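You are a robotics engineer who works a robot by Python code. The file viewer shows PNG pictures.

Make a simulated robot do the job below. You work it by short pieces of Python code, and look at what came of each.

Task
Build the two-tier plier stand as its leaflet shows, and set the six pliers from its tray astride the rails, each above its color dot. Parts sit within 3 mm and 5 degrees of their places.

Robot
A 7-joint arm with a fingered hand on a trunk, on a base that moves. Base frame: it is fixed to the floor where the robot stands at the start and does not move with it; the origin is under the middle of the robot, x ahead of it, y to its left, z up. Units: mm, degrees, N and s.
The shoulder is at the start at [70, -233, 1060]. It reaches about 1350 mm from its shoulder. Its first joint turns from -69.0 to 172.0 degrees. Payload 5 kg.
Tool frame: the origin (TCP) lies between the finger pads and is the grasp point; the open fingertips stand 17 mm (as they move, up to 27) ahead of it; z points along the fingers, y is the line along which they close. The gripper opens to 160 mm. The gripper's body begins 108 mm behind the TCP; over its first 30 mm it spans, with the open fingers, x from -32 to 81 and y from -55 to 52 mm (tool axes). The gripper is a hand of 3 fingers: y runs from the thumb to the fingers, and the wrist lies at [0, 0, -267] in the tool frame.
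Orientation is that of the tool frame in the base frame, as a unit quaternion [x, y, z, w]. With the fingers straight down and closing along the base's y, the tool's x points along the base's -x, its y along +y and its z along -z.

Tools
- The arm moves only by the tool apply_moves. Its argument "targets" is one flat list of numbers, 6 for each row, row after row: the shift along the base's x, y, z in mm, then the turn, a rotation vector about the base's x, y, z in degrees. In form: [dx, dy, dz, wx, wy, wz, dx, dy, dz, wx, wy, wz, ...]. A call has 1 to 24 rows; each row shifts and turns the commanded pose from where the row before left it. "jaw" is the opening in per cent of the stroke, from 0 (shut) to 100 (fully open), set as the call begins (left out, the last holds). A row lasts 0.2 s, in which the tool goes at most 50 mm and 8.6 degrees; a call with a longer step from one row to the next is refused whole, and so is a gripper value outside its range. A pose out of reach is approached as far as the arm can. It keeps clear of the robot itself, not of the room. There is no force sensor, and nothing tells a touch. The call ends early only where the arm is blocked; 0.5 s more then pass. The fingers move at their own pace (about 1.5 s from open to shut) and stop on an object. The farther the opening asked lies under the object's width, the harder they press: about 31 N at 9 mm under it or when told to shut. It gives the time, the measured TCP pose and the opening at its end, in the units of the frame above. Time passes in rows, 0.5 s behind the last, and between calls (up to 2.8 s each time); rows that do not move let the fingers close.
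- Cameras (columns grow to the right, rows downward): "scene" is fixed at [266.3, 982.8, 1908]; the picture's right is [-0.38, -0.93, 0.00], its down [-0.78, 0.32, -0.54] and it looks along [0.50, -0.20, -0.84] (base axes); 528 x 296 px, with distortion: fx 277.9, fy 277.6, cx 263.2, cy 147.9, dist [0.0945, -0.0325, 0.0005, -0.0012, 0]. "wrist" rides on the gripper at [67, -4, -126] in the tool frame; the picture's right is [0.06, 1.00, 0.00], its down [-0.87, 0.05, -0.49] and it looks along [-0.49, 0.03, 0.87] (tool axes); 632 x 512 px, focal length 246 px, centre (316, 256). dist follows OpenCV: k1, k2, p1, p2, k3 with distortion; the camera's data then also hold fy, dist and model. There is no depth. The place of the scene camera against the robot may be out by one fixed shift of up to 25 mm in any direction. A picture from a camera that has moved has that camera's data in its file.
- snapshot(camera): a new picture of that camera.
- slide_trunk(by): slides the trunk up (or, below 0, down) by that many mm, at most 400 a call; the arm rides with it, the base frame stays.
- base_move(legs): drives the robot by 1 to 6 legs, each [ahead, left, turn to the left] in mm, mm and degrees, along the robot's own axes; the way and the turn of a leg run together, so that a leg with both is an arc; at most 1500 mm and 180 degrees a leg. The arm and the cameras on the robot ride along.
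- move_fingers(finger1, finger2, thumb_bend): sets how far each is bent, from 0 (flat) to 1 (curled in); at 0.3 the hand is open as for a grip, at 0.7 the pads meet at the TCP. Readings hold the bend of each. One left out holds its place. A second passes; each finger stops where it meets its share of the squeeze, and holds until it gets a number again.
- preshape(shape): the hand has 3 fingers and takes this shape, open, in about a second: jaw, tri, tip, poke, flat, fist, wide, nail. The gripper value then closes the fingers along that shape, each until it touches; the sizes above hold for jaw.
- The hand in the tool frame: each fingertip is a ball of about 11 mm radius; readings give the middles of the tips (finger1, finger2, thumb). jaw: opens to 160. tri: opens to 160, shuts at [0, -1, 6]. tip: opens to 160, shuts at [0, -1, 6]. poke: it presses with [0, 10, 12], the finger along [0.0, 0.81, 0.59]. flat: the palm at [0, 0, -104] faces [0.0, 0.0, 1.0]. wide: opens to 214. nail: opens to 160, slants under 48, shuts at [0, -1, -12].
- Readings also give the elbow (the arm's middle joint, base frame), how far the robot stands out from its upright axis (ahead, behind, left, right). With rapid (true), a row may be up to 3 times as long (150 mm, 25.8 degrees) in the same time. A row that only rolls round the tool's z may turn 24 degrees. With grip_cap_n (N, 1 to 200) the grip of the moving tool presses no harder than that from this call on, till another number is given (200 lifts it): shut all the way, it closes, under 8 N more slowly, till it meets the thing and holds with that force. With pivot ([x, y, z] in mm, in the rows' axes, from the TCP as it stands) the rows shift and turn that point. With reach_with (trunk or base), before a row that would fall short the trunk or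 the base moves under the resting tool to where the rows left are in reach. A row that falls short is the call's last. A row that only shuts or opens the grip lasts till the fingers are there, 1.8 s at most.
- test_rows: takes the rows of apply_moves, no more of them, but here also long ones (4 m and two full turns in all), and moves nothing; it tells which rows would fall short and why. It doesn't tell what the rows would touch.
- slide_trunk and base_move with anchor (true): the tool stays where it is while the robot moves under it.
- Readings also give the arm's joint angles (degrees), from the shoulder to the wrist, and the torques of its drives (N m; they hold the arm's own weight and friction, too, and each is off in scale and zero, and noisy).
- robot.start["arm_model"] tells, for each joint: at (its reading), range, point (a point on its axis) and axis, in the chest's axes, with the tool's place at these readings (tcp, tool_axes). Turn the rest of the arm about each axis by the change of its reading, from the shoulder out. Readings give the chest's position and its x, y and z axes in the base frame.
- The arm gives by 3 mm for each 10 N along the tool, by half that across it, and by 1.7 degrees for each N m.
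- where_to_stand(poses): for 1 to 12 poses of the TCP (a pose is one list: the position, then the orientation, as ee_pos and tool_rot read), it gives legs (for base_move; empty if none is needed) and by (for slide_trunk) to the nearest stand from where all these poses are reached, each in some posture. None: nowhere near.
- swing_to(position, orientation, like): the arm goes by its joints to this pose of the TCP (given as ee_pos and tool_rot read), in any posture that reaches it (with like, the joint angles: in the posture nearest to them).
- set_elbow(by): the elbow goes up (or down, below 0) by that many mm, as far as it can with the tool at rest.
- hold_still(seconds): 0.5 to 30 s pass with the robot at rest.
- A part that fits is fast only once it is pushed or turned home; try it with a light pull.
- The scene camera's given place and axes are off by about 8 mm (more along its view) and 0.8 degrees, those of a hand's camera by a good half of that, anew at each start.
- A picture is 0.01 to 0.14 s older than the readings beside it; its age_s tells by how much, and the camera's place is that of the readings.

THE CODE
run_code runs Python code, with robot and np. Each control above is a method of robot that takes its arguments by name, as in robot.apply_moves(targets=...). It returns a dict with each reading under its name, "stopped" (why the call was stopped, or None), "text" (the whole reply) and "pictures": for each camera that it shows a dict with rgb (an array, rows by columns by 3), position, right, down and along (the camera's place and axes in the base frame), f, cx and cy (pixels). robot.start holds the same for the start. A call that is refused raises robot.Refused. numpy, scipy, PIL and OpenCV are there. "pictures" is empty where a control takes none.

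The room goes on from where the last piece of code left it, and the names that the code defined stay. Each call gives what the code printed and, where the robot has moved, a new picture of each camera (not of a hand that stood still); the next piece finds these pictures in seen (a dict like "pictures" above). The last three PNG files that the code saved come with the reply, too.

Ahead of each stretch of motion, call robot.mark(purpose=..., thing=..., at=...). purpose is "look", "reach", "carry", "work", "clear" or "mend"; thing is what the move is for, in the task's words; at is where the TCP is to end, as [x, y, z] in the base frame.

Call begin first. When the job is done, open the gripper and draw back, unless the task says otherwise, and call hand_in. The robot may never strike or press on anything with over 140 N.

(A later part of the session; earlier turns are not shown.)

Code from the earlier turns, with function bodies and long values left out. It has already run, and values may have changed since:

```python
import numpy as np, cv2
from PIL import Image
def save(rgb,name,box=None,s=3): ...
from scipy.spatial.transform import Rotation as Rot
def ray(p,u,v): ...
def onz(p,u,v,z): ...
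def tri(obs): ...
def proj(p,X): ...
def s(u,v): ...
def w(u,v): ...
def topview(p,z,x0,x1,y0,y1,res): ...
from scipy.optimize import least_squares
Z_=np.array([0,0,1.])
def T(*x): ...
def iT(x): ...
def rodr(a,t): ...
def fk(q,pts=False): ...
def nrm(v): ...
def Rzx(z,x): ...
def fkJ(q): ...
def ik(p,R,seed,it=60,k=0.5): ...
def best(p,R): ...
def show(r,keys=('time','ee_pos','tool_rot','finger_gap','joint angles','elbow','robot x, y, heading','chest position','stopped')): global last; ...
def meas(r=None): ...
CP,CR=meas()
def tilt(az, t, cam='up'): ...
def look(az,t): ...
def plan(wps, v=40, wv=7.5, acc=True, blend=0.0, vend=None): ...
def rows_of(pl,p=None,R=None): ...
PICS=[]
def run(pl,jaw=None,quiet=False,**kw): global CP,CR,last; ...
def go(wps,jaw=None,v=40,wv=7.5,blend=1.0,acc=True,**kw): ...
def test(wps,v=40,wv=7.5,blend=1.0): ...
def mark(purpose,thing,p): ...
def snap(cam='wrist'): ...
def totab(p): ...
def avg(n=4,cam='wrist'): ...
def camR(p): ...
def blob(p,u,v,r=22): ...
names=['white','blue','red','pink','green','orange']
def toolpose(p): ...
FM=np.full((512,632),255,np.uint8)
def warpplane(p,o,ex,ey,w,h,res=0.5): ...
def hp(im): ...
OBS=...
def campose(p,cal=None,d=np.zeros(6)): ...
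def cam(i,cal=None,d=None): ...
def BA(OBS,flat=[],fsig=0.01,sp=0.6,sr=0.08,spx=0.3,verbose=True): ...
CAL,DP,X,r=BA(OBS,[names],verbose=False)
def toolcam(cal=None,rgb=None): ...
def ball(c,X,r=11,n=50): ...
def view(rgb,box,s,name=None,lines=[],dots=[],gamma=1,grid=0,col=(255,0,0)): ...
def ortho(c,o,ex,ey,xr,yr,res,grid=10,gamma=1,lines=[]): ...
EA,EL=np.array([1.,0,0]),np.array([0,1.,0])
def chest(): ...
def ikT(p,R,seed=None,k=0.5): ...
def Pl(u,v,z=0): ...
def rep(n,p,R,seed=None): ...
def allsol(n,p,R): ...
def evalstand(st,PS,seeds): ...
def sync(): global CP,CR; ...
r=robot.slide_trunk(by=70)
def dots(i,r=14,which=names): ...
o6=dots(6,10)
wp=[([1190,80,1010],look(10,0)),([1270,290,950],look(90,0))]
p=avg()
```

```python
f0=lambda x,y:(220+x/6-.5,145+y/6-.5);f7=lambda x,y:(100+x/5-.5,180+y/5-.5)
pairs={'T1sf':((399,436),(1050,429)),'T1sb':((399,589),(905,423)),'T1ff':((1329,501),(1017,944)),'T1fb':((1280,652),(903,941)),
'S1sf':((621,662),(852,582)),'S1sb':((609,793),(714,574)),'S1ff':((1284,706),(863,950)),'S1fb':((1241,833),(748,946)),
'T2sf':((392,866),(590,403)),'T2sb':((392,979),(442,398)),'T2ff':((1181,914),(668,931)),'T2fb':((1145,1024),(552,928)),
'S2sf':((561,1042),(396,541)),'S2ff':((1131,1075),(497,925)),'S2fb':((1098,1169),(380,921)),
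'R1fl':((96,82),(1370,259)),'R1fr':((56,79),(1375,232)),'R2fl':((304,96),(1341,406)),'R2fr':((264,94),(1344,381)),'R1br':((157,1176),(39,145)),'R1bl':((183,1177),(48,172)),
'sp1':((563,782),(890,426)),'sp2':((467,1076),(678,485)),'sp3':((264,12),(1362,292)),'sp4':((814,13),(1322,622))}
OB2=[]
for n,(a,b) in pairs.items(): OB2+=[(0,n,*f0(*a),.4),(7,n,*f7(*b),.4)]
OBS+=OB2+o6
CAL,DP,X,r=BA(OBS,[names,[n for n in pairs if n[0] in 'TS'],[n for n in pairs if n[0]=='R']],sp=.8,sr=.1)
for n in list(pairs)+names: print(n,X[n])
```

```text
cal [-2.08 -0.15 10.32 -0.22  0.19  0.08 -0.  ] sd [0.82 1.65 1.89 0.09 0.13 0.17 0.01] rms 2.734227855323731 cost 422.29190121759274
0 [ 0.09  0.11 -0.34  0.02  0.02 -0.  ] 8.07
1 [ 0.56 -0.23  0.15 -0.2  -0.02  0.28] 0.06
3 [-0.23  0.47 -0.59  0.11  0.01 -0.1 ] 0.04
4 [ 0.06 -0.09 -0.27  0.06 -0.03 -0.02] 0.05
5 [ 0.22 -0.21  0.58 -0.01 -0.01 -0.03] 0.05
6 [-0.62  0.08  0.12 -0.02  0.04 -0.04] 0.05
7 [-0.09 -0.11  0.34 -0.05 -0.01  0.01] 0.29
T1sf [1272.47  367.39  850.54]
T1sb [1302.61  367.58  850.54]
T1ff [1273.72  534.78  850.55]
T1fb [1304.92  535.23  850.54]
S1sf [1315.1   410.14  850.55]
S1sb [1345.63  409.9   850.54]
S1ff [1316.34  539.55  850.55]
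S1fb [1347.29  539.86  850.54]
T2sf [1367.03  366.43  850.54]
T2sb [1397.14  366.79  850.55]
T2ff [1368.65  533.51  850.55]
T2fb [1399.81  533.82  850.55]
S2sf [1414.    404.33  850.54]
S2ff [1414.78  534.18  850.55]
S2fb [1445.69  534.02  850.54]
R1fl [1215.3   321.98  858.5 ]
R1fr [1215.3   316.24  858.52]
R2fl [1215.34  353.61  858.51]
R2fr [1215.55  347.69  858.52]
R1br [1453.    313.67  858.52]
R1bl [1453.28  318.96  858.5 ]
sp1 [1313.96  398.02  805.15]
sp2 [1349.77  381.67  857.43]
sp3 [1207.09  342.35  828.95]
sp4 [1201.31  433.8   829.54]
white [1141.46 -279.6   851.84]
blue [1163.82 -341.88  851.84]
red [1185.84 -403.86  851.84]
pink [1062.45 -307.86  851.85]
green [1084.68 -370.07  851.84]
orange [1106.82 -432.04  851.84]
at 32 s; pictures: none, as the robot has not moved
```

```python
OBS=[o for o in OBS if o[1] not in('sp1','sp2')]
FL=[names,[n for n in pairs if n[0] in 'TS'],[n for n in pairs if n[0]=='R']]
CAL,DP,X,r=BA(OBS,FL,sp=.8,sr=.1)
for n in ['T1sf','T1sb','T1ff','T1fb','sp3','sp4','white','orange']: print(n,X[n])
CP=CP+np.array([0,2.,0.3])
def tcp_for(ballc,R,zt=12.5): return np.array(ballc,float)-R[:,2]*zt
Rg=look(89.4,8);Pg=tcp_for([1287.9,393.5,844],Rg);print(Pg)
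go([(Pg-Rg[:,2]*42,Rg)],jaw=28,v=30)
print(last['fingertips'],last['bend'])
p=avg();save(p['rgb'],'a.png',None,2)
```

```text
cal [-1.97 -0.09 10.29 -0.23  0.18  0.06 -0.  ] sd [0.82 1.65 1.89 0.09 0.13 0.17 0.01] rms 0.0761631092488675 cost 18.60536165804503
0 [ 0.11  0.11 -0.23  0.02  0.02  0.01] 0.14
1 [ 0.56 -0.23  0.13 -0.2  -0.02  0.29] 0.06
3 [-0.24  0.47 -0.55  0.11  0.01 -0.09] 0.04
4 [ 0.07 -0.12 -0.24  0.06 -0.03 -0.02] 0.05
5 [ 0.22 -0.18  0.58 -0.01 -0.01 -0.03] 0.05
6 [-0.63  0.07  0.09 -0.01  0.03 -0.04] 0.04
7 [-0.11 -0.11  0.23 -0.05 -0.01 -0.  ] 0.13
T1sf [1272.49  367.4   850.71]
T1sb [1302.6   367.59  850.71]
T1ff [1273.72  534.75  850.71]
T1fb [1304.91  535.21  850.71]
sp3 [1207.17  342.35  829.18]
sp4 [1201.37  433.79  829.69]
white [1141.5  -279.59  852.  ]
orange [1106.88 -431.98  851.99]
[1287.88  391.76  856.38]
t 33.8 pos [1287.09  384.18  899.4 ] err [-0.73 -1.74  1.43] rot err [-0.    0.08  0.21] gap 69.2 q [76.7, 54.6, -105.8, 104.8, -58.8, -10.6, -29.6] stopped None
[[14.9, 39.2, 6.0], [-14.7, 38.8, 5.6], [0.1, -53.1, 4.7]] [0.56, 0.56, 0.49]
pic 8
at 34 s; pictures: scene, wrist, a.png
```

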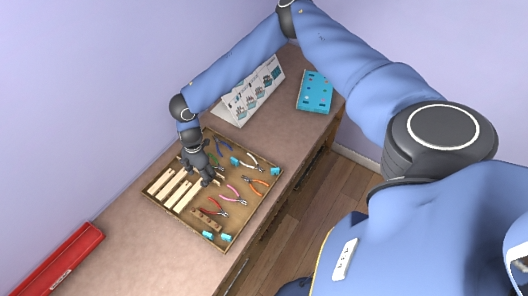

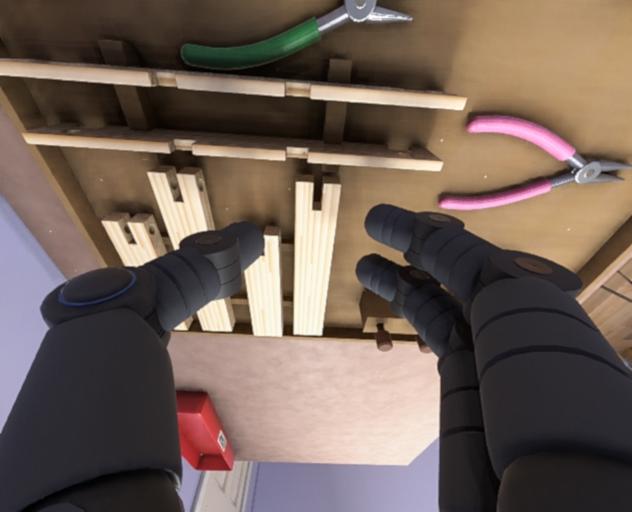

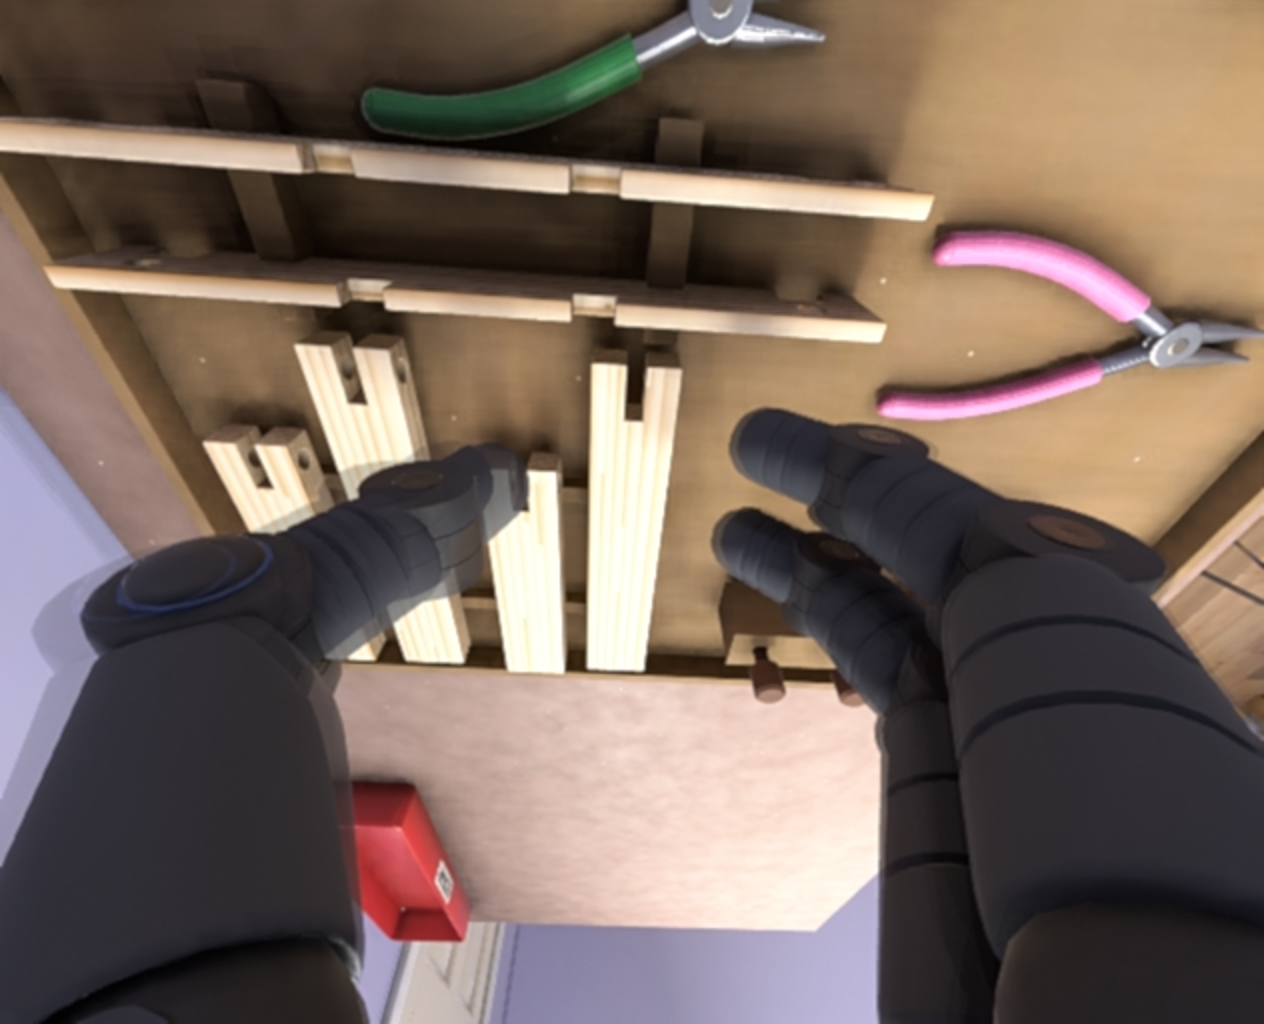

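```python
r_=robot.snapshot(camera='wrist');print({k:v for k,v in r_.items() if k!='pictures'})
PICS.pop();p=avg()
tc=toolcam()
def onplane(c,u,v,p0,n):
    o,d=ray(c,u,v);return o+d*((np.array(p0,float)-o)@n)/(d@n)
for n,uv,x in [('f1 dip',(439,219),27),('f1 pip',(532,266),28),('f2 dip',(420,275),-3),('th ip',(208,240),13),('th mcp',(97,285),15),('f1 tip',(386,225),15),('f2 tip',(374,271),-15),('th tip',(246,240),0)]:
    print(n,onplane(tc,*uv,[x,0,0],EA))
for n,uv,x in [('open f1 dip',(523,228),27),('f1 pip',(577,276),28),('th ip',(120,240),13),('th mcp',(85,288),15)]:
    print(n,onplane(tc,*uv,[x,0,0],EA))
c=cam(8)
def poly(ns): return proj(c,np.array([X[n] for n in ns]))
view(p['rgb'],(80,130,480,350),3.4,'a.png',lines=[poly([k+'sf',k+'sb',k+'fb',k+'ff',k+'sf']) for k in('T1','S1','T2')],grid=20,gamma=.8)
```

```text
{'stopped': None, 'text': 'taken', 'taken': ''}
pic 8
f1 dip [ 27.    48.3  -20.06]
f1 pip [ 28.    58.13 -57.58]
f2 dip [ -3.    49.56 -17.36]
th ip [ 13.   -47.84 -23.38]
th mcp [ 15.   -65.8  -59.14]
f1 tip [15.   33.52  0.07]
f2 tip [-15.    33.39   2.95]
th tip [  0.   -39.59   4.17]
open f1 dip [ 27.    80.79 -24.9 ]
f1 pip [ 28.    67.38 -61.78]
th ip [ 13.   -81.2  -27.54]
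th mcp [ 15.   -67.91 -60.73]
at 34 s; pictures: a.png
```

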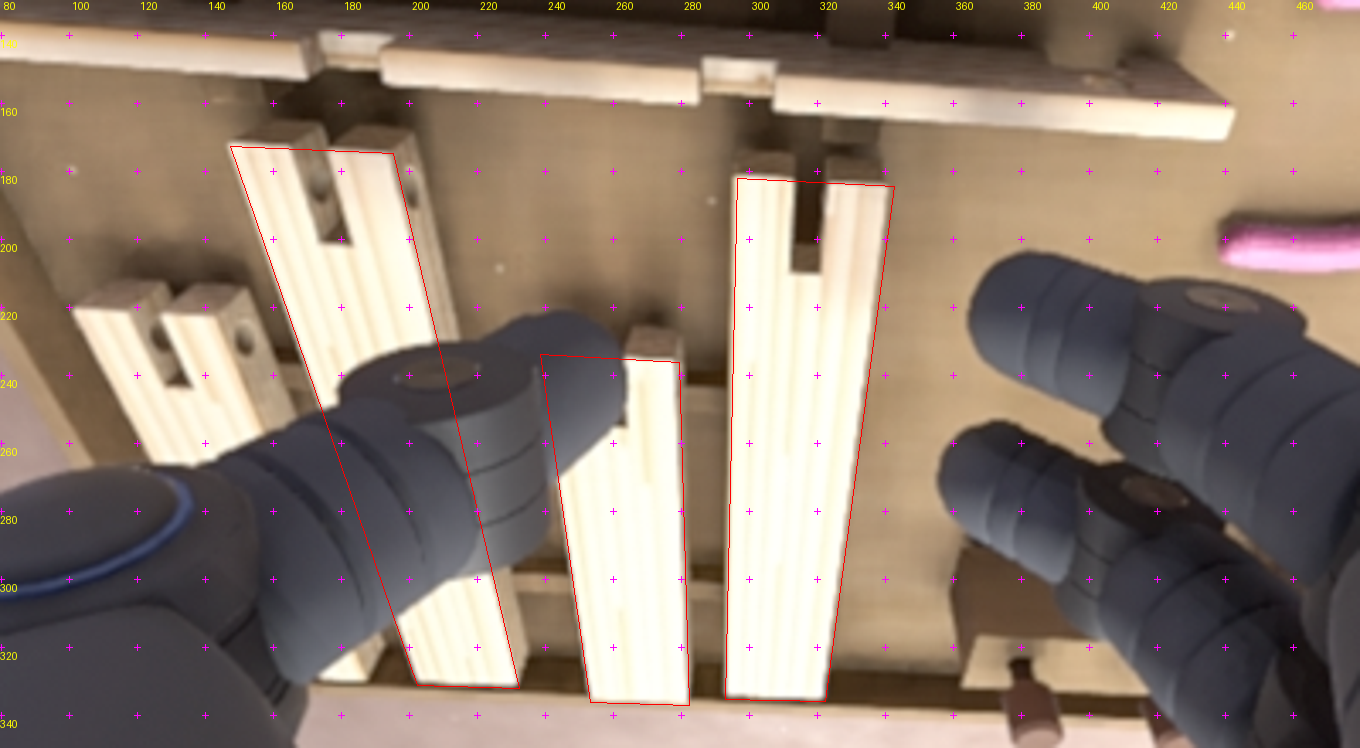

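```python
def est(i=None):
    i=len(PICS)-1 if i is None else i
    t,R=toolpose(PICS[i]);d=DP.get(i,np.zeros(6))
    return t+d[:3],Rot.from_rotvec(d[3:],degrees=True).as_matrix()@R
def refix(i=None):
    global CP,CR
    t,R=est(i);print('refix',t-CP,Rot.from_matrix(R@CR.T).as_rotvec(degrees=True));CP,CR=t,R
def hold(n=1,**kw): return run([(CP,CR)]*n,**kw)
def tipsw():
    t,R=meas();return t+np.array(last['fingertips'])@R.T
refix()
Pg=tcp_for([1287.9,393.5,843.7],Rg,5.5)
go([(Pg,Rg)],v=20);print(tipsw(),last['fingertips'])
p=avg(2);save(p['rgb'],'a.png',(150,120,500,400),3)
```

```text
refix [-0.45 -1.76  0.94] [0.02 0.05 0.22]
t 35.7 pos [1287.9   392.74  848.1 ] err [ 0.    0.   -1.05] rot err [ 0.01  0.12 -0.36] gap 44.7 q [73.4, 52.1, -107.2, 100.9, -54.7, -11.7, -31.1] stopped None
[[1255.14  378.93  839.69]
 [1255.75  408.74  844.49]
 [1322.09  392.76  843.77]] [[15.4, 32.5, 6.4], [-14.8, 32.4, 5.8], [0.0, -34.2, 4.3]]
pic 9
at 36 s; pictures: scene, wrist, a.png
```

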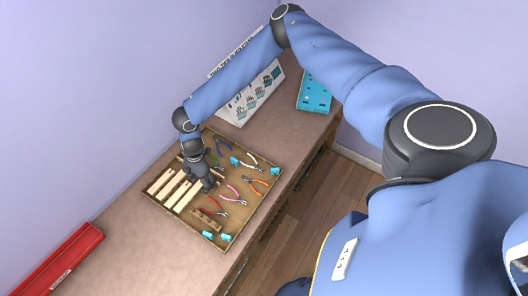

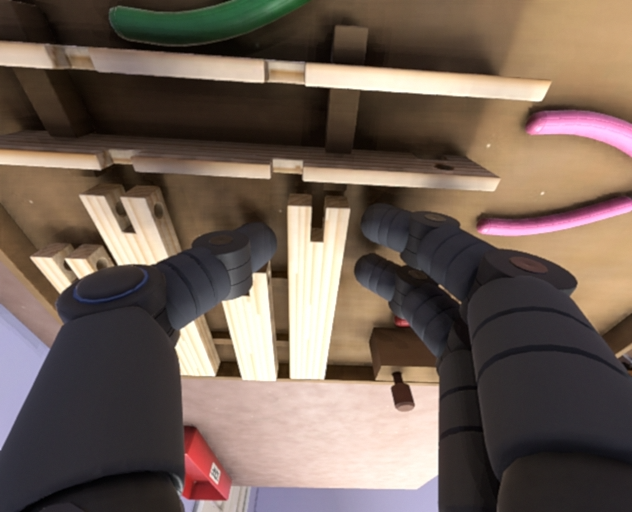

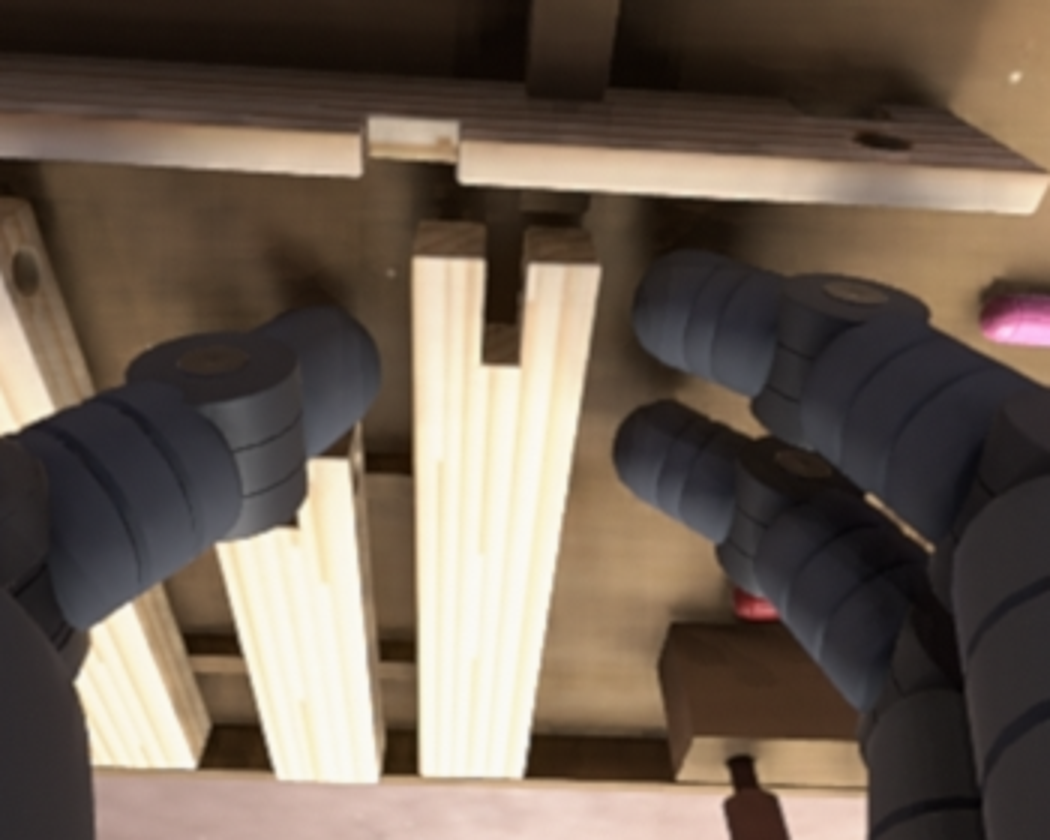

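```python
run([(CP+[0,0,1.0],CR)],jaw=10);hold(3)
print(last['fingertips'],last['bend'],tipsw())
p=avg(2)
mark('carry','the first tall post',Pl(100.5,42.3,122))
go([(CP+[0,0,60],CR)],v=25);print(last['fingertips'],last['bend'])
p=avg(3)
Image.fromarray(np.hstack([view(PICS[i]['rgb'],(220,160,420,400),3.5) for i in(-2,-1)])).save('a.png')
```

```text
t 36.4 pos [1287.36  393.72  850.8 ] err [-0.54  0.98  0.65] rot err [ 0.11  0.18 -0.36] gap 29.1 q [73.5, 52.1, -107.1, 101.0, -54.8, -11.7, -31.0] stopped None
t 37.1 pos [1287.3   393.63  850.5 ] err [-0.59  0.9   0.35] rot err [ 0.01  0.12 -0.36] gap 27.3 q [73.5, 52.1, -107.1, 101.0, -54.8, -11.7, -31.0] stopped None
[[14.5, 22.0, 5.8], [-15.1, 22.8, 6.5], [0.1, -23.0, 4.0]] [0.64, 0.64, 0.63] [[1265.06  380.45  842.78]
 [1264.76  409.87  846.21]
 [1310.3   393.71  846.48]]
pic 10
t 38.4 pos [1289.04  393.16  911.3 ] err [1.15 0.43 1.15] rot err [ 0.01  0.12 -0.36] gap 27.3 q [78.8, 54.1, -106.6, 105.8, -59.5, -9.8, -27.5] stopped None
[[14.5, 22.0, 5.8], [-15.1, 22.8, 6.5], [0.1, -23.0, 4.0]] [0.64, 0.64, 0.63]
pic 11
at 38 s; pictures: scene, wrist, a.png
```

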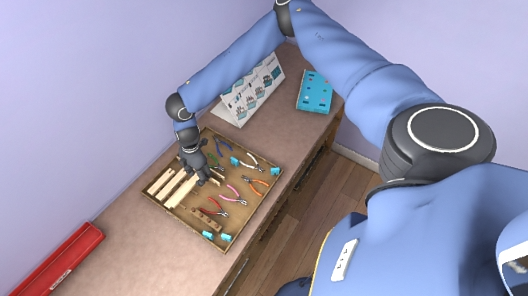

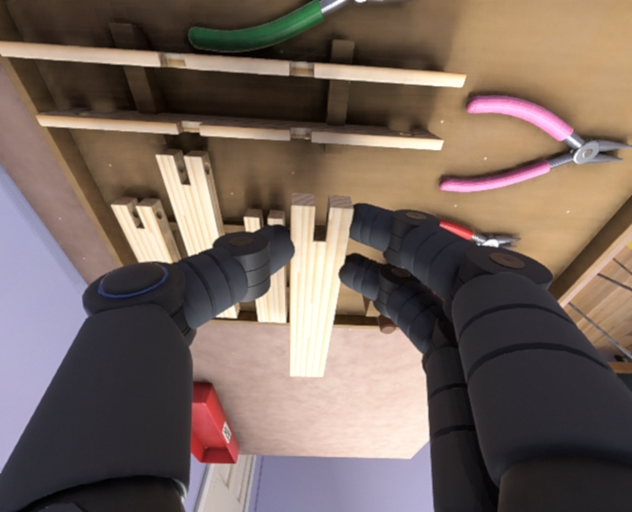

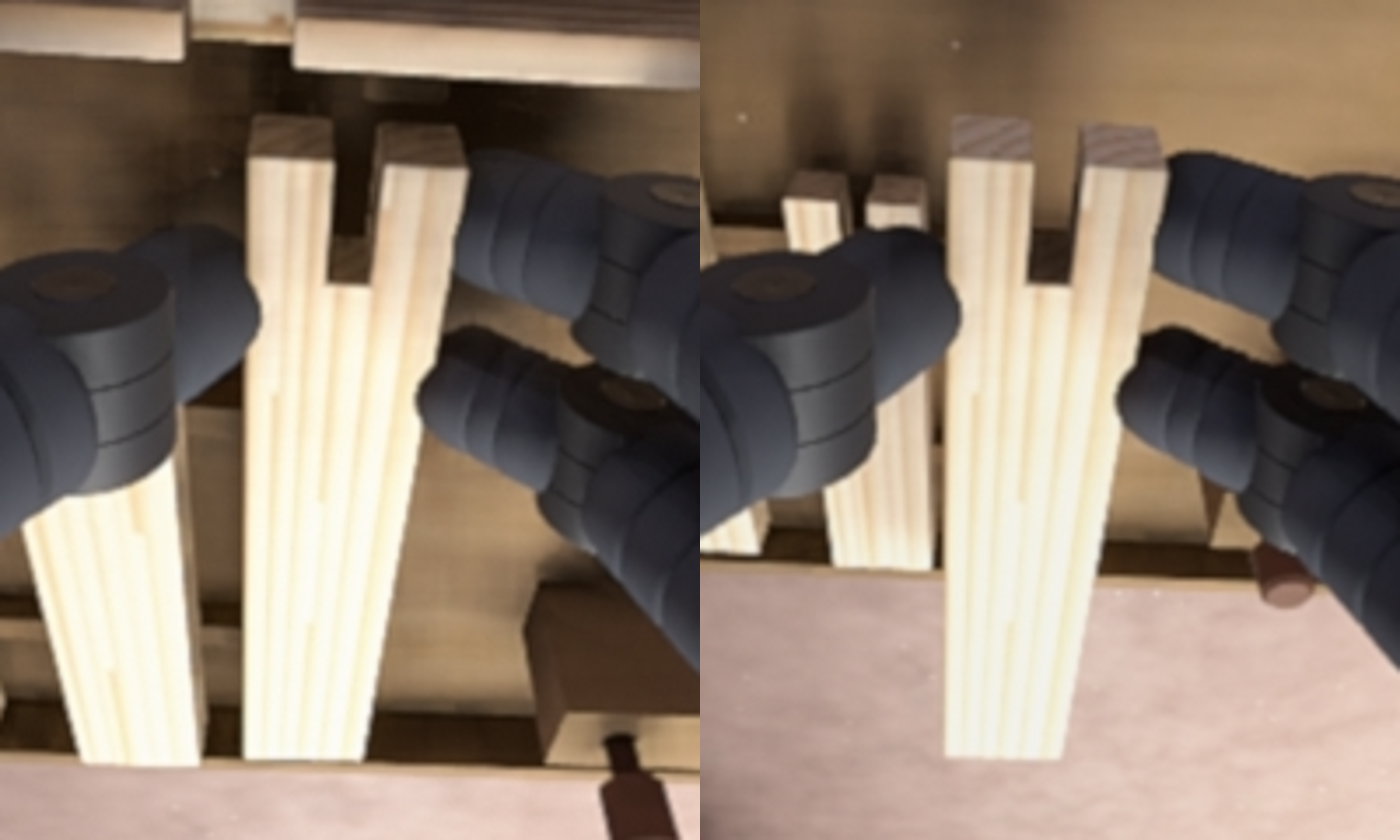

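```python
from scipy.ndimage import map_coordinates
def lin(rgb): return (rgb.astype(np.float32)/255)**1.0
def edgepts(c,segs,rng,step=3.,mask=None,ming=0.03):
    # segs: (A,B[,pol]) ; pol=+1: brighter on the left normal side
    im=lin(c['rgb']);out=[]
    for k,sg in enumerate(segs):
        a,b=proj(c,np.array(sg[:2]));Lp=np.linalg.norm(b-a)
        if Lp<3: continue
        d=(b-a)/Lp;n=np.array([-d[1],d[0]]);m=min(2.,Lp/3)
        for s_ in np.linspace(m,Lp-m,max(1,int((Lp-2*m)/step)+1)):
            q=a+d*s_
            if not(3<q[0]<im.shape[1]-4 and 3<q[1]<im.shape[0]-4): continue
            if mask is not None and not mask[int(q[1]),int(q[0])]: continue
            ts=np.arange(-rng-1,rng+1.01,.25)
            pr=np.mean([[map_coordinates(im[...,ch],[q[1]+e*d[1]+ts*n[1],q[0]+e*d[0]+ts*n[0]],order=1) for ch in range(3)] for e in(-.8,0,.8)],0)
            g=np.linalg.norm(pr[:,4:]-pr[:,:-4],axis=0)/1.7;tt=ts[2:-2]
            j=np.argmax(g*np.exp(-.5*(tt/(rng*1.2))**2))
            while 0<j<len(g)-1 and max(g[j-1],g[j+1])>g[j]: j+=1 if g[j+1]>g[j-1] else -1
            if g[j]<ming or j<1 or j>len(g)-2: continue
            lo,hi=max(0,j-5),min(len(g),j+6);w_=np.clip(g[lo:hi]-.5*g[j],0,None)
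            out.append((k,*(q+n*(w_@tt[lo:hi])/w_.sum())))
    return np.array(out).reshape(-1,3)
def edgefit(model,x0,sig,cams,rngs=(4,2.5,1.5),masks=None,spx=.4,verbose=True,ming=0.03,extra=None):
    # model(x,j)-> segs for camera j
    x0=np.array(x0,float);sig=np.array(sig,float);x=x0.copy()
    for rng in rngs:
        E=[edgepts(c,model(x,j),rng,mask=None if masks is None else masks[j],ming=ming) for j,c in enumerate(cams)]
        def f(x):
            rs=[]
            for j,(c,e) in enumerate(zip(cams,E)):
                if not len(e): continue
                sg=model(x,j);a=proj(c,np.array([s_[0] for s_ in sg]));b=proj(c,np.array([s_[1] for s_ in sg]))
                d=b-a;d/=np.linalg.norm(d,axis=1)[:,None]+1e-9;k=e[:,0].astype(int);q=e[:,1:]-a[k]
                rs.append((q[:,1]*d[k,0]-q[:,0]*d[k,1])/spx)
            f.r=np.concatenate(rs)*spx
            rr=np.concatenate(rs);rr=np.sign(rr)*np.sqrt(2*np.log1p(rr**2/2))
            return np.r_[rr,(x-x0)/sig,extra(x) if extra else []]
        s_=least_squares(f,x,x_scale=sig);x=s_.x;f(x)
    if verbose: print('fit',x,'sd',np.sqrt(np.diag(np.linalg.pinv(s_.jac.T@s_.jac))),'n',len(f.r),'med',np.median(np.abs(f.r)).round(2))
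    edgefit.E=E
    return x
def pose_d(t,R,x): return t+R@x[:3],R@Rot.from_rotvec(x[3:6],degrees=True).as_matrix()
def xf(segs,t,R): return [(t+R@np.array(a,float),t+R@np.array(b,float)) for a,b in segs]
def loop(ps,close=True): return [(ps[i],ps[(i+1)%len(ps)]) for i in range(len(ps)-(0 if close else 1))]
def lines(c,segs): return [proj(c,np.array(s_[:2])) for s_ in segs]
def post_segs(Ln,W=30,Tk=14,sw=6.4,sd=20,back=True):
    h=-Tk/2;w=W/2
    s_=loop([(h,-w,0),(h,w,0),(h,w,Ln),(h,sw/2,Ln),(h,sw/2,Ln-sd),(h,-sw/2,Ln-sd),(h,-sw/2,Ln),(h,-w,Ln)])
    if back: s_+=[((-h,w,Ln),(-h,sw/2,Ln)),((-h,-w,Ln),(-h,-sw/2,Ln))]
    return s_
def darkmask(rgb,th=110,k=5):
    g=rgb.astype(int);m=((g[...,2]>=g[...,0]-4)&(g.max(2)<th)).astype(np.uint8)
    m=cv2.morphologyEx(m,cv2.MORPH_OPEN,np.ones((5,5)))
    return cv2.dilate(m,np.ones((k,k)))==0
def lying(foot,azf,ztop=850.7):
    f_=np.array([np.cos(np.radians(azf)),np.sin(np.radians(azf)),0]);ez=-f_;ex=-Z_
    return np.array([*foot,ztop-7]),np.stack([ex,np.cross(ez,ex),ez],1)
t_,R_=lying((1289.3,535),89.4)
cs=[cam(i) for i in (0,7,8)]
def m(x,j):
    t,R=pose_d(t_,R_,np.r_[x[:3],x[3],0,0]);return xf(post_segs(x[4],x[5],14,x[6],x[7],False),t,R)
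x=edgefit(m,[0,0,0,0,167,30,6.4,20],[2,2,2,2,2,1,1,1],cs)
c=cam(9);x9=edgefit(m,x,[2,2,2,2,.01,1,1,1],[c])
t1,R1=pose_d(t_,R_,np.r_[x[:4],0,0]);tt,RT=est(10)
Ht,HR=RT.T@(t1-tt),RT.T@R1
LT=x[4]
def inhand(i,Ht,HR,segs,sig=(2,2,2,2,2,2),rngs=(5,2.5,1.5),**kw):
    c=toolcam(rgb=PICS[i]['rgb']);x=edgefit(lambda x,j:xf(segs,*pose_d(Ht,HR,x)),np.zeros(6),sig,[c],rngs,masks=[darkmask(c['rgb'])],**kw)
    t,R=pose_d(Ht,HR,x);print(' in hand',t,Rot.from_matrix(R).as_rotvec(degrees=True));return t,R
for i in (10,11): a,b=inhand(i,Ht,HR,post_segs(LT,x[5],14,x[6],x[7]))
tc=toolcam();view(PICS[11]['rgb'],(260,180,380,390),6,'a.png',lines=lines(tc,xf(post_segs(LT,x[5],14,x[6],x[7]),a,b)),dots=[edgefit.E[0][:,1:]])
```

```text
fit [  1.03   0.54  -0.33  -0.08 167.88  30.15   6.31  19.94] sd [0.11 0.07 0.17 0.03 0.17 0.06 0.13 0.21] n 349 med 0.18
fit [  2.24   0.92  -1.08  -0.09 167.88  30.1    6.72  19.97] sd [0.16 0.07 0.11 0.03 0.01 0.07 0.09 0.16] n 163 med 0.08
fit [ 0.4   1.58 -0.26  0.81 -0.57  1.04] sd [0.13 0.08 0.12 0.03 0.08 0.4 ] n 156 med 0.1
 in hand [-140.7    -1.35   27.74] [-135.62    0.9  -116.75]
fit [ 0.99  1.47 -0.81  0.8  -0.52  0.72] sd [0.13 0.09 0.13 0.04 0.08 0.4 ] n 153 med 0.19
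 in hand [-141.17   -1.24   28.4 ] [-135.74    0.54 -116.95]
at 38 s; pictures: a.png
```

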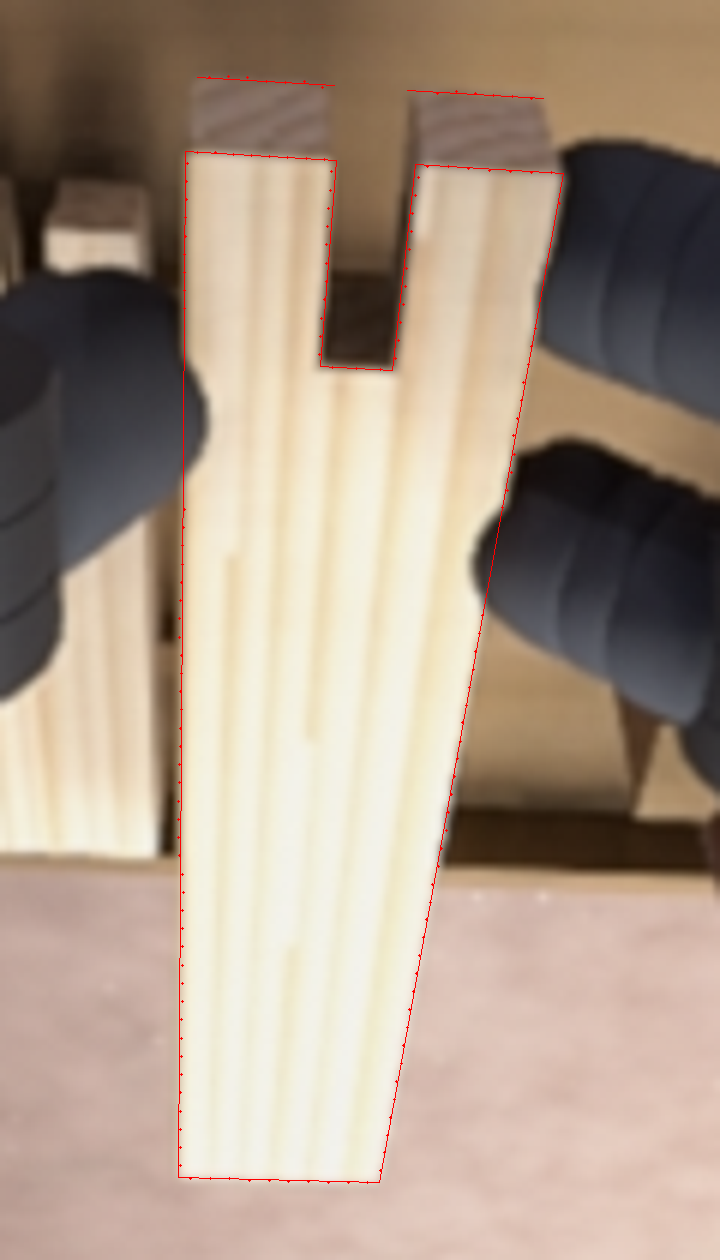

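```python
def post_segs(Ln,W=30,Tk=14,sw=6.5,sd=20,back=True):
    h=-Tk/2;w=W/2
    s_=loop([(h,-w,0),(h,w,0),(h,w,Ln),(h,sw/2,Ln),(h,sw/2,Ln-sd),(h,-sw/2,Ln-sd),(h,-sw/2,Ln),(h,-w,Ln)])
    if back: s_+=[((-h,w,Ln),(-h,sw/2,Ln)),((-h,-w,Ln),(-h,-sw/2,Ln))]+[((h,y,Ln),(-h,y,Ln)) for y in(-w,w,-sw/2,sw/2)]
    return s_
def m(x,j): return xf(post_segs(LT,30,x[6],x[7]),*pose_d(a,b,x))
x=edgefit(m,[0]*6+[14,6.5],[2]*6+[1,.5],[toolcam(rgb=PICS[11]['rgb'])],masks=[darkmask(PICS[11]['rgb'])])
Ht,HR=pose_d(a,b,x)
def plate_segs(su=100.2,sv=42.2,a=14.7,b=30.6,du=66.2,dr=9,skip=(),outline=None):
    s_=[]
    for iu in(-1,1):
        for iv in(-1,1):
            if (iu,iv) in skip: continue
            s_+=loop([(iu*su+p*a/2,iv*sv+q*b/2,0) for p,q in[(-1,-1),(1,-1),(1,1),(-1,1)]])
    for u in(-du,0,du):
        for v in(-sv,sv):
            k=dr/np.cos(np.pi/8)*.987;s_+=loop([(u+k*np.cos(t),v+k*np.sin(t),0) for t in np.arange(8)*np.pi/4])
    if outline: s_+=loop([(-outline[0],outline[2]-5,0),(-outline[0],-outline[1],0),(outline[0],-outline[1],0),(outline[0],outline[2]-5,0)],False)
    return s_
Cc=np.mean([X[n] for n in names],0);U=nrm((X['red']-X['white']+X['orange']-X['pink'])*[1,1,0]);V=np.cross(Z_,U)
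PLt,PLR=Cc.copy(),np.stack([U,V,Z_],1)
def m(x,j): return xf(plate_segs(*x[4:10],outline=(x[10],x[11],80)),*pose_d(PLt,PLR,np.r_[x[:3],0,0,x[3]]))
x=edgefit(m,[0,0,0,0,100,42.2,14.7,30.6,66.2,9,132,82],[1,1,1,.5,1,1,1,1,1,1,3,3],[cam(4),cam(5)],masks=[FM,FM])
PD=x[4:10];POUT=(x[10],x[11],80);PLt,PLR=pose_d(PLt,PLR,np.r_[x[:3],0,0,x[3]]);U,V=PLR[:,0],PLR[:,1];print(PLt,U)
def Pl(u,v,z=0): return PLt+PLR@np.array([u,v,z],float)
def toolfor(ot,oR,Ht_=None,HR_=None):
    Ht_=Ht if Ht_ is None else Ht_;HR_=HR if HR_ is None else HR_
    R=oR@HR_.T;return ot-R@Ht_,R
def between(R0_,R1_,f): return Rot.from_rotvec(Rot.from_matrix(R1_@R0_.T).as_rotvec()*f).as_matrix()@R0_
Pp,Rp=toolfor(Pl(PD[0],PD[1],14),PLR);print(Pp,Rp)
wp=[([1255,290,990],between(CR,Rp,.15)),([1195,0,1040],between(CR,Rp,.62)),([1175,-270,1025],Rp),(Pp,Rp)]
test(wp)
q=last['joint angles']
for p_,R_ in wp: q=rep('',p_,R_,q)
```

```text
fit [-0.08  0.02  0.16 -0.01 -0.07  0.37 14.05  6.76] sd [0.17 0.08 0.15 0.03 0.08 0.37 0.2  0.09] n 163 med 0.16
fit [ -0.12   0.14   0.06   0.02  99.63  41.86  14.23  30.17  65.92   8.77 129.59  79.86] sd [0.02 0.03 0.05 0.01 0.03 0.03 0.05 0.08 0.05 0.03 0.03 0.05] n 797 med 0.11
[1124.32 -355.69  852.06] [ 0.34 -0.94  0.  ]
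[1194.83 -428.89 1009.73] [[ 0.05 -0.95  0.31]
 [-0.14 -0.32 -0.94]
 [ 0.99  0.01 -0.15]]
24 would fall short: row 11, 12, 13, 14, 15, 16, 17, 18, 19 (row 11: joint 3, 5 at its end (1 is at the shoulder); short by 30.0 mm and 4.0 degrees; another posture of the arm reaches the last pose; with reach_with the robot looks for a place from which the rows are in reach)
fingertips at the last pose, as now bent (base frame): [[1221.0, 304.0, 1024.0], [1216.0, 305.0, 995.0], [1244.0, 342.0, 1010.0]]
 [  94.   58. -119.  116.  -70.  -13.  -22.] 0.0 marg 13 elbow [1110.  -41. 1526.] J5 [1261.  316. 1348.]
 [ 108.   56. -147.  122.  -84.  -36.  -12.] 95.6 marg 0 elbow [1106.  -38. 1595.] J5 [1200.  268. 1314.]
 [ -29.   77.   -7.  104.  -55. -102.  -92.] 0.0 marg 13 elbow [ 778. -208. 1385.] J5 [1099.  -52. 1153.]
 [ -18.   90.  -39.   91.   -0.  -81. -123.] 0.0 marg 34 elbow [ 834. -212. 1488.] J5 [1063. -192. 1129.]
at 38 s; pictures: scene, wrist
```

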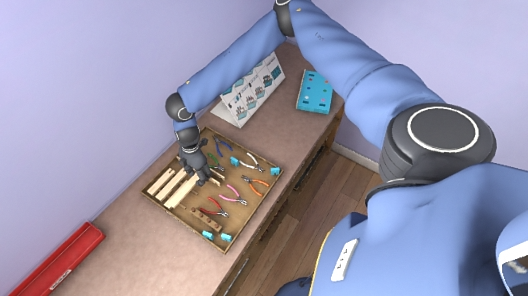

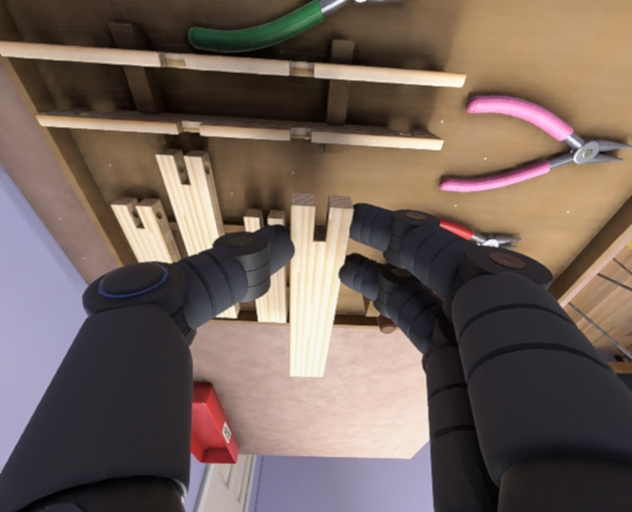

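```python
for g_ in (2.2,1.0):
    def lin(rgb): return (rgb.astype(np.float32)/255)**g_
    x=edgefit(m,[0,0,0,0,*PD,129.6,79.9],[1,1,1,.5,1,1,1,1,1,1,3,3],[cam(4),cam(5)],masks=[FM,FM],ming=.015)
    x=edgefit(lambda x,j:xf(post_segs(x[4],x[5],14,x[6],x[7],False),*pose_d(t_,R_,np.r_[x[:4],0,0])),[1,.5,0,0,167.8,30,6.4,20],[2,2,2,2,2,1,1,1],cs)
def simpath(wps,v=40,wv=7.5,blend=1.,k=0.05):
    q=np.array(last['joint angles']);o,Rc=chest();out=[]
    for p_,R_ in plan(wps,v,wv,True,blend):
        q,e=ik((p_-o)@Rc,Rc.T@R_,q,12,k);out.append((*q,e))
    return np.array(out)
for wp in ([([1255,290,980],between(CR,Rp,.03)),([1160,-170,1020],between(CR,Rp,.25)),([1170,-350,1025],between(CR,Rp,.6)),(Pp,Rp)],
           [([1255,290,980],between(CR,Rp,.03)),([1150,-200,1010],between(CR,Rp,.15)),(Pp+[0,0,10],Rp),(Pp,Rp)]):
    test(wp);print(simpath(wp)[::3].round())
```

```text
fit [ -0.04   0.01  -0.06   0.    99.6   41.86  14.68  30.6   65.89   8.77 129.41  79.63] sd [0.02 0.03 0.05 0.01 0.03 0.03 0.05 0.08 0.04 0.02 0.03 0.05] n 805 med 0.1
fit [  0.29   0.45  -0.12  -0.03 169.77  29.87   5.32  20.  ] sd [0.67 0.32 0.43 0.12 0.56 0.16 0.93 1.  ] n 137 med 0.84
fit [ -0.    -0.     0.     0.    99.63  41.86  14.23  30.16  65.92   8.77 129.59  79.86] sd [0.02 0.03 0.05 0.01 0.03 0.03 0.05 0.08 0.05 0.03 0.03 0.05] n 797 med 0.11
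fit [  3.68   1.81  -2.91  -0.18 173.44  31.     6.58  20.  ] sd [0.61 0.35 0.34 0.12 0.41 0.18 0.74 1.  ] n 108 med 0.83
26 every row is in reach
fingertips at the last pose, as now bent (base frame): [[1221.0, 303.0, 1024.0], [1216.0, 305.0, 994.0], [1244.0, 342.0, 1009.0]]
[[  79.   55. -107.  107.  -60.  -10.  -28.    0.]
 [  84.   65. -107.  113.  -65.   -9.  -31.    0.]
 [  87.   75. -109.  115.  -69.  -11.  -39.    0.]
 [  88.   84. -109.  115.  -72.  -14.  -49.    0.]
 [  88.   92. -108.  112.  -74.  -17.  -61.    0.]
 [  86.   99. -106.  107.  -73.  -22.  -73.    0.]
 [  82.  100. -108.  103.  -66.  -41.  -82.    0.]
 [  74.   97. -112.   99.  -49.  -62.  -91.    0.]
 [  59.   91. -113.   92.  -12.  -79. -115.    0.]]
28 every row is in reach
fingertips at the last pose, as now bent (base frame): [[1220.0, 303.0, 1024.0], [1216.0, 305.0, 994.0], [1244.0, 342.0, 1009.0]]
[[  79.   55. -107.  107.  -60.  -10.  -28.    0.]
 [  84.   65. -107.  113.  -65.   -9.  -31.    0.]
 [  86.   76. -108.  115.  -67.   -9.  -40.    0.]
 [  86.   85. -108.  113.  -69.   -9.  -52.    0.]
 [  86.   94. -107.  109.  -70.   -9.  -64.    0.]
 [  85.  100. -105.  102.  -69.   -9.  -77.    0.]
 [  81.  100. -104.  102.  -67.  -27.  -80.    0.]
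 [  75.   97. -107.  102.  -61.  -50.  -82.    0.]
 [  67.   94. -110.   97.  -43.  -70.  -93.    0.]
 [  52.   90. -109.   91.   -0.  -81. -123.    0.]]
at 38 s; pictures: scene, wrist
```

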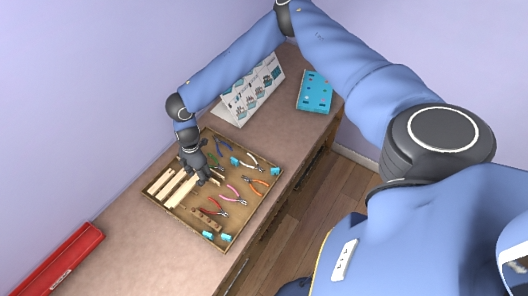

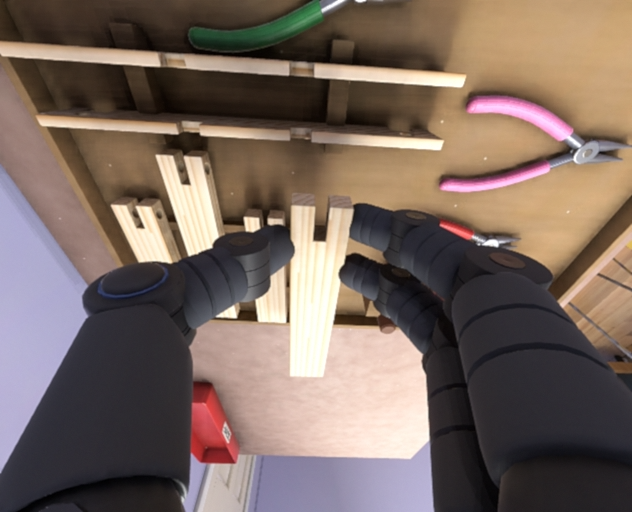

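```python
def edgepts(c,segs,rng,step=3.,mask=None,ming=0.03):
    im=(c['rgb'].astype(np.float32)/255)**2.2;out=[]
    for k,sg in enumerate(segs):
        a,b=proj(c,np.array(sg[:2]));Lp=np.linalg.norm(b-a)
        if Lp<3: continue
        d=(b-a)/Lp;n=np.array([-d[1],d[0]]);m=min(2.,Lp/3);N=max(1,int((Lp-2*m)/step)+1)
        for s_ in (np.linspace(m,Lp-m,N) if N>1 else [Lp/2]):
            q=a+d*s_
            if not(3<q[0]<im.shape[1]-4 and 3<q[1]<im.shape[0]-4): continue
            if mask is not None and not mask[int(q[1]),int(q[0])]: continue
            ts=np.arange(-rng-1.5,rng+1.51,.25)
            pr=np.mean([[map_coordinates(im[...,ch],[q[1]+e*d[1]+ts*n[1],q[0]+e*d[0]+ts*n[0]],order=1) for ch in range(3)] for e in(-.8,0,.8)],0)
            g=np.linalg.norm(pr[:,4:]-pr[:,:-4],axis=0)/1.7;tt=ts[2:-2]
            ps=pr**(1/2.2);gs=np.linalg.norm(ps[:,4:]-ps[:,:-4],axis=0)/1.7
            j=np.argmax(gs*np.exp(-.5*(tt/(rng*1.2))**2))
            if gs[j]<ming: continue
            while 0<j<len(g)-1 and max(g[j-1],g[j+1])>g[j]: j+=1 if g[j+1]>g[j-1] else -1
            if j<2 or j>len(g)-3: continue
            lo,hi=max(0,j-5),min(len(g),j+6);w_=np.clip(g[lo:hi]-.5*g[j],0,None)
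            out.append((k,*(q+n*(w_@tt[lo:hi])/w_.sum())))
    return np.array(out).reshape(-1,3)
tq,Rq=lying((1289.3,535),89.4)
x=edgefit(lambda x,j:xf(post_segs(x[4],x[5],14,x[6],x[7],False),*pose_d(tq,Rq,np.r_[x[:4],0,0])),[1,.5,0,0,167.8,30,6.4,20],[2,2,2,2,2,1,1,1],cs)
wp=[([1255,290,980],between(CR,Rp,.03)),([1160,-170,1020],between(CR,Rp,.25)),([1170,-350,1028],between(CR,Rp,.6)),(Pp+[0,0,1],Rp)]
go(wp,v=42,wv=7);print('elbow',iT(last['elbow']))
p=avg(4);save(p['rgb'],'a.png',(180,160,460,480),4)
```

```text
fit [  1.14   0.43  -0.    -0.1  167.29  29.72   6.86  19.95] sd [0.11 0.06 0.17 0.03 0.17 0.06 0.13 0.21] n 346 med 0.16
t 43.7 pos [1187.66 -411.72 1013.9 ] err [-1.55 -0.67 -0.74] rot err [ 0.17 -0.12 -0.21] gap 27.3 q [68.3, 93.2, -116.3, 95.1, -27.9, -75.7, -103.6] stopped None
t 44.6 pos [1196.05 -428.44 1010.  ] err [ 1.22  0.45 -0.73] rot err [ 0.38 -0.34 -0.09] gap 27.3 q [60.2, 90.5, -117.3, 91.5, 0.6, -81.2, -123.8] stopped None
elbow [ 823.72 -206.34 1492.3 ]
pic 12
at 45 s; pictures: scene, wrist, a.png
```

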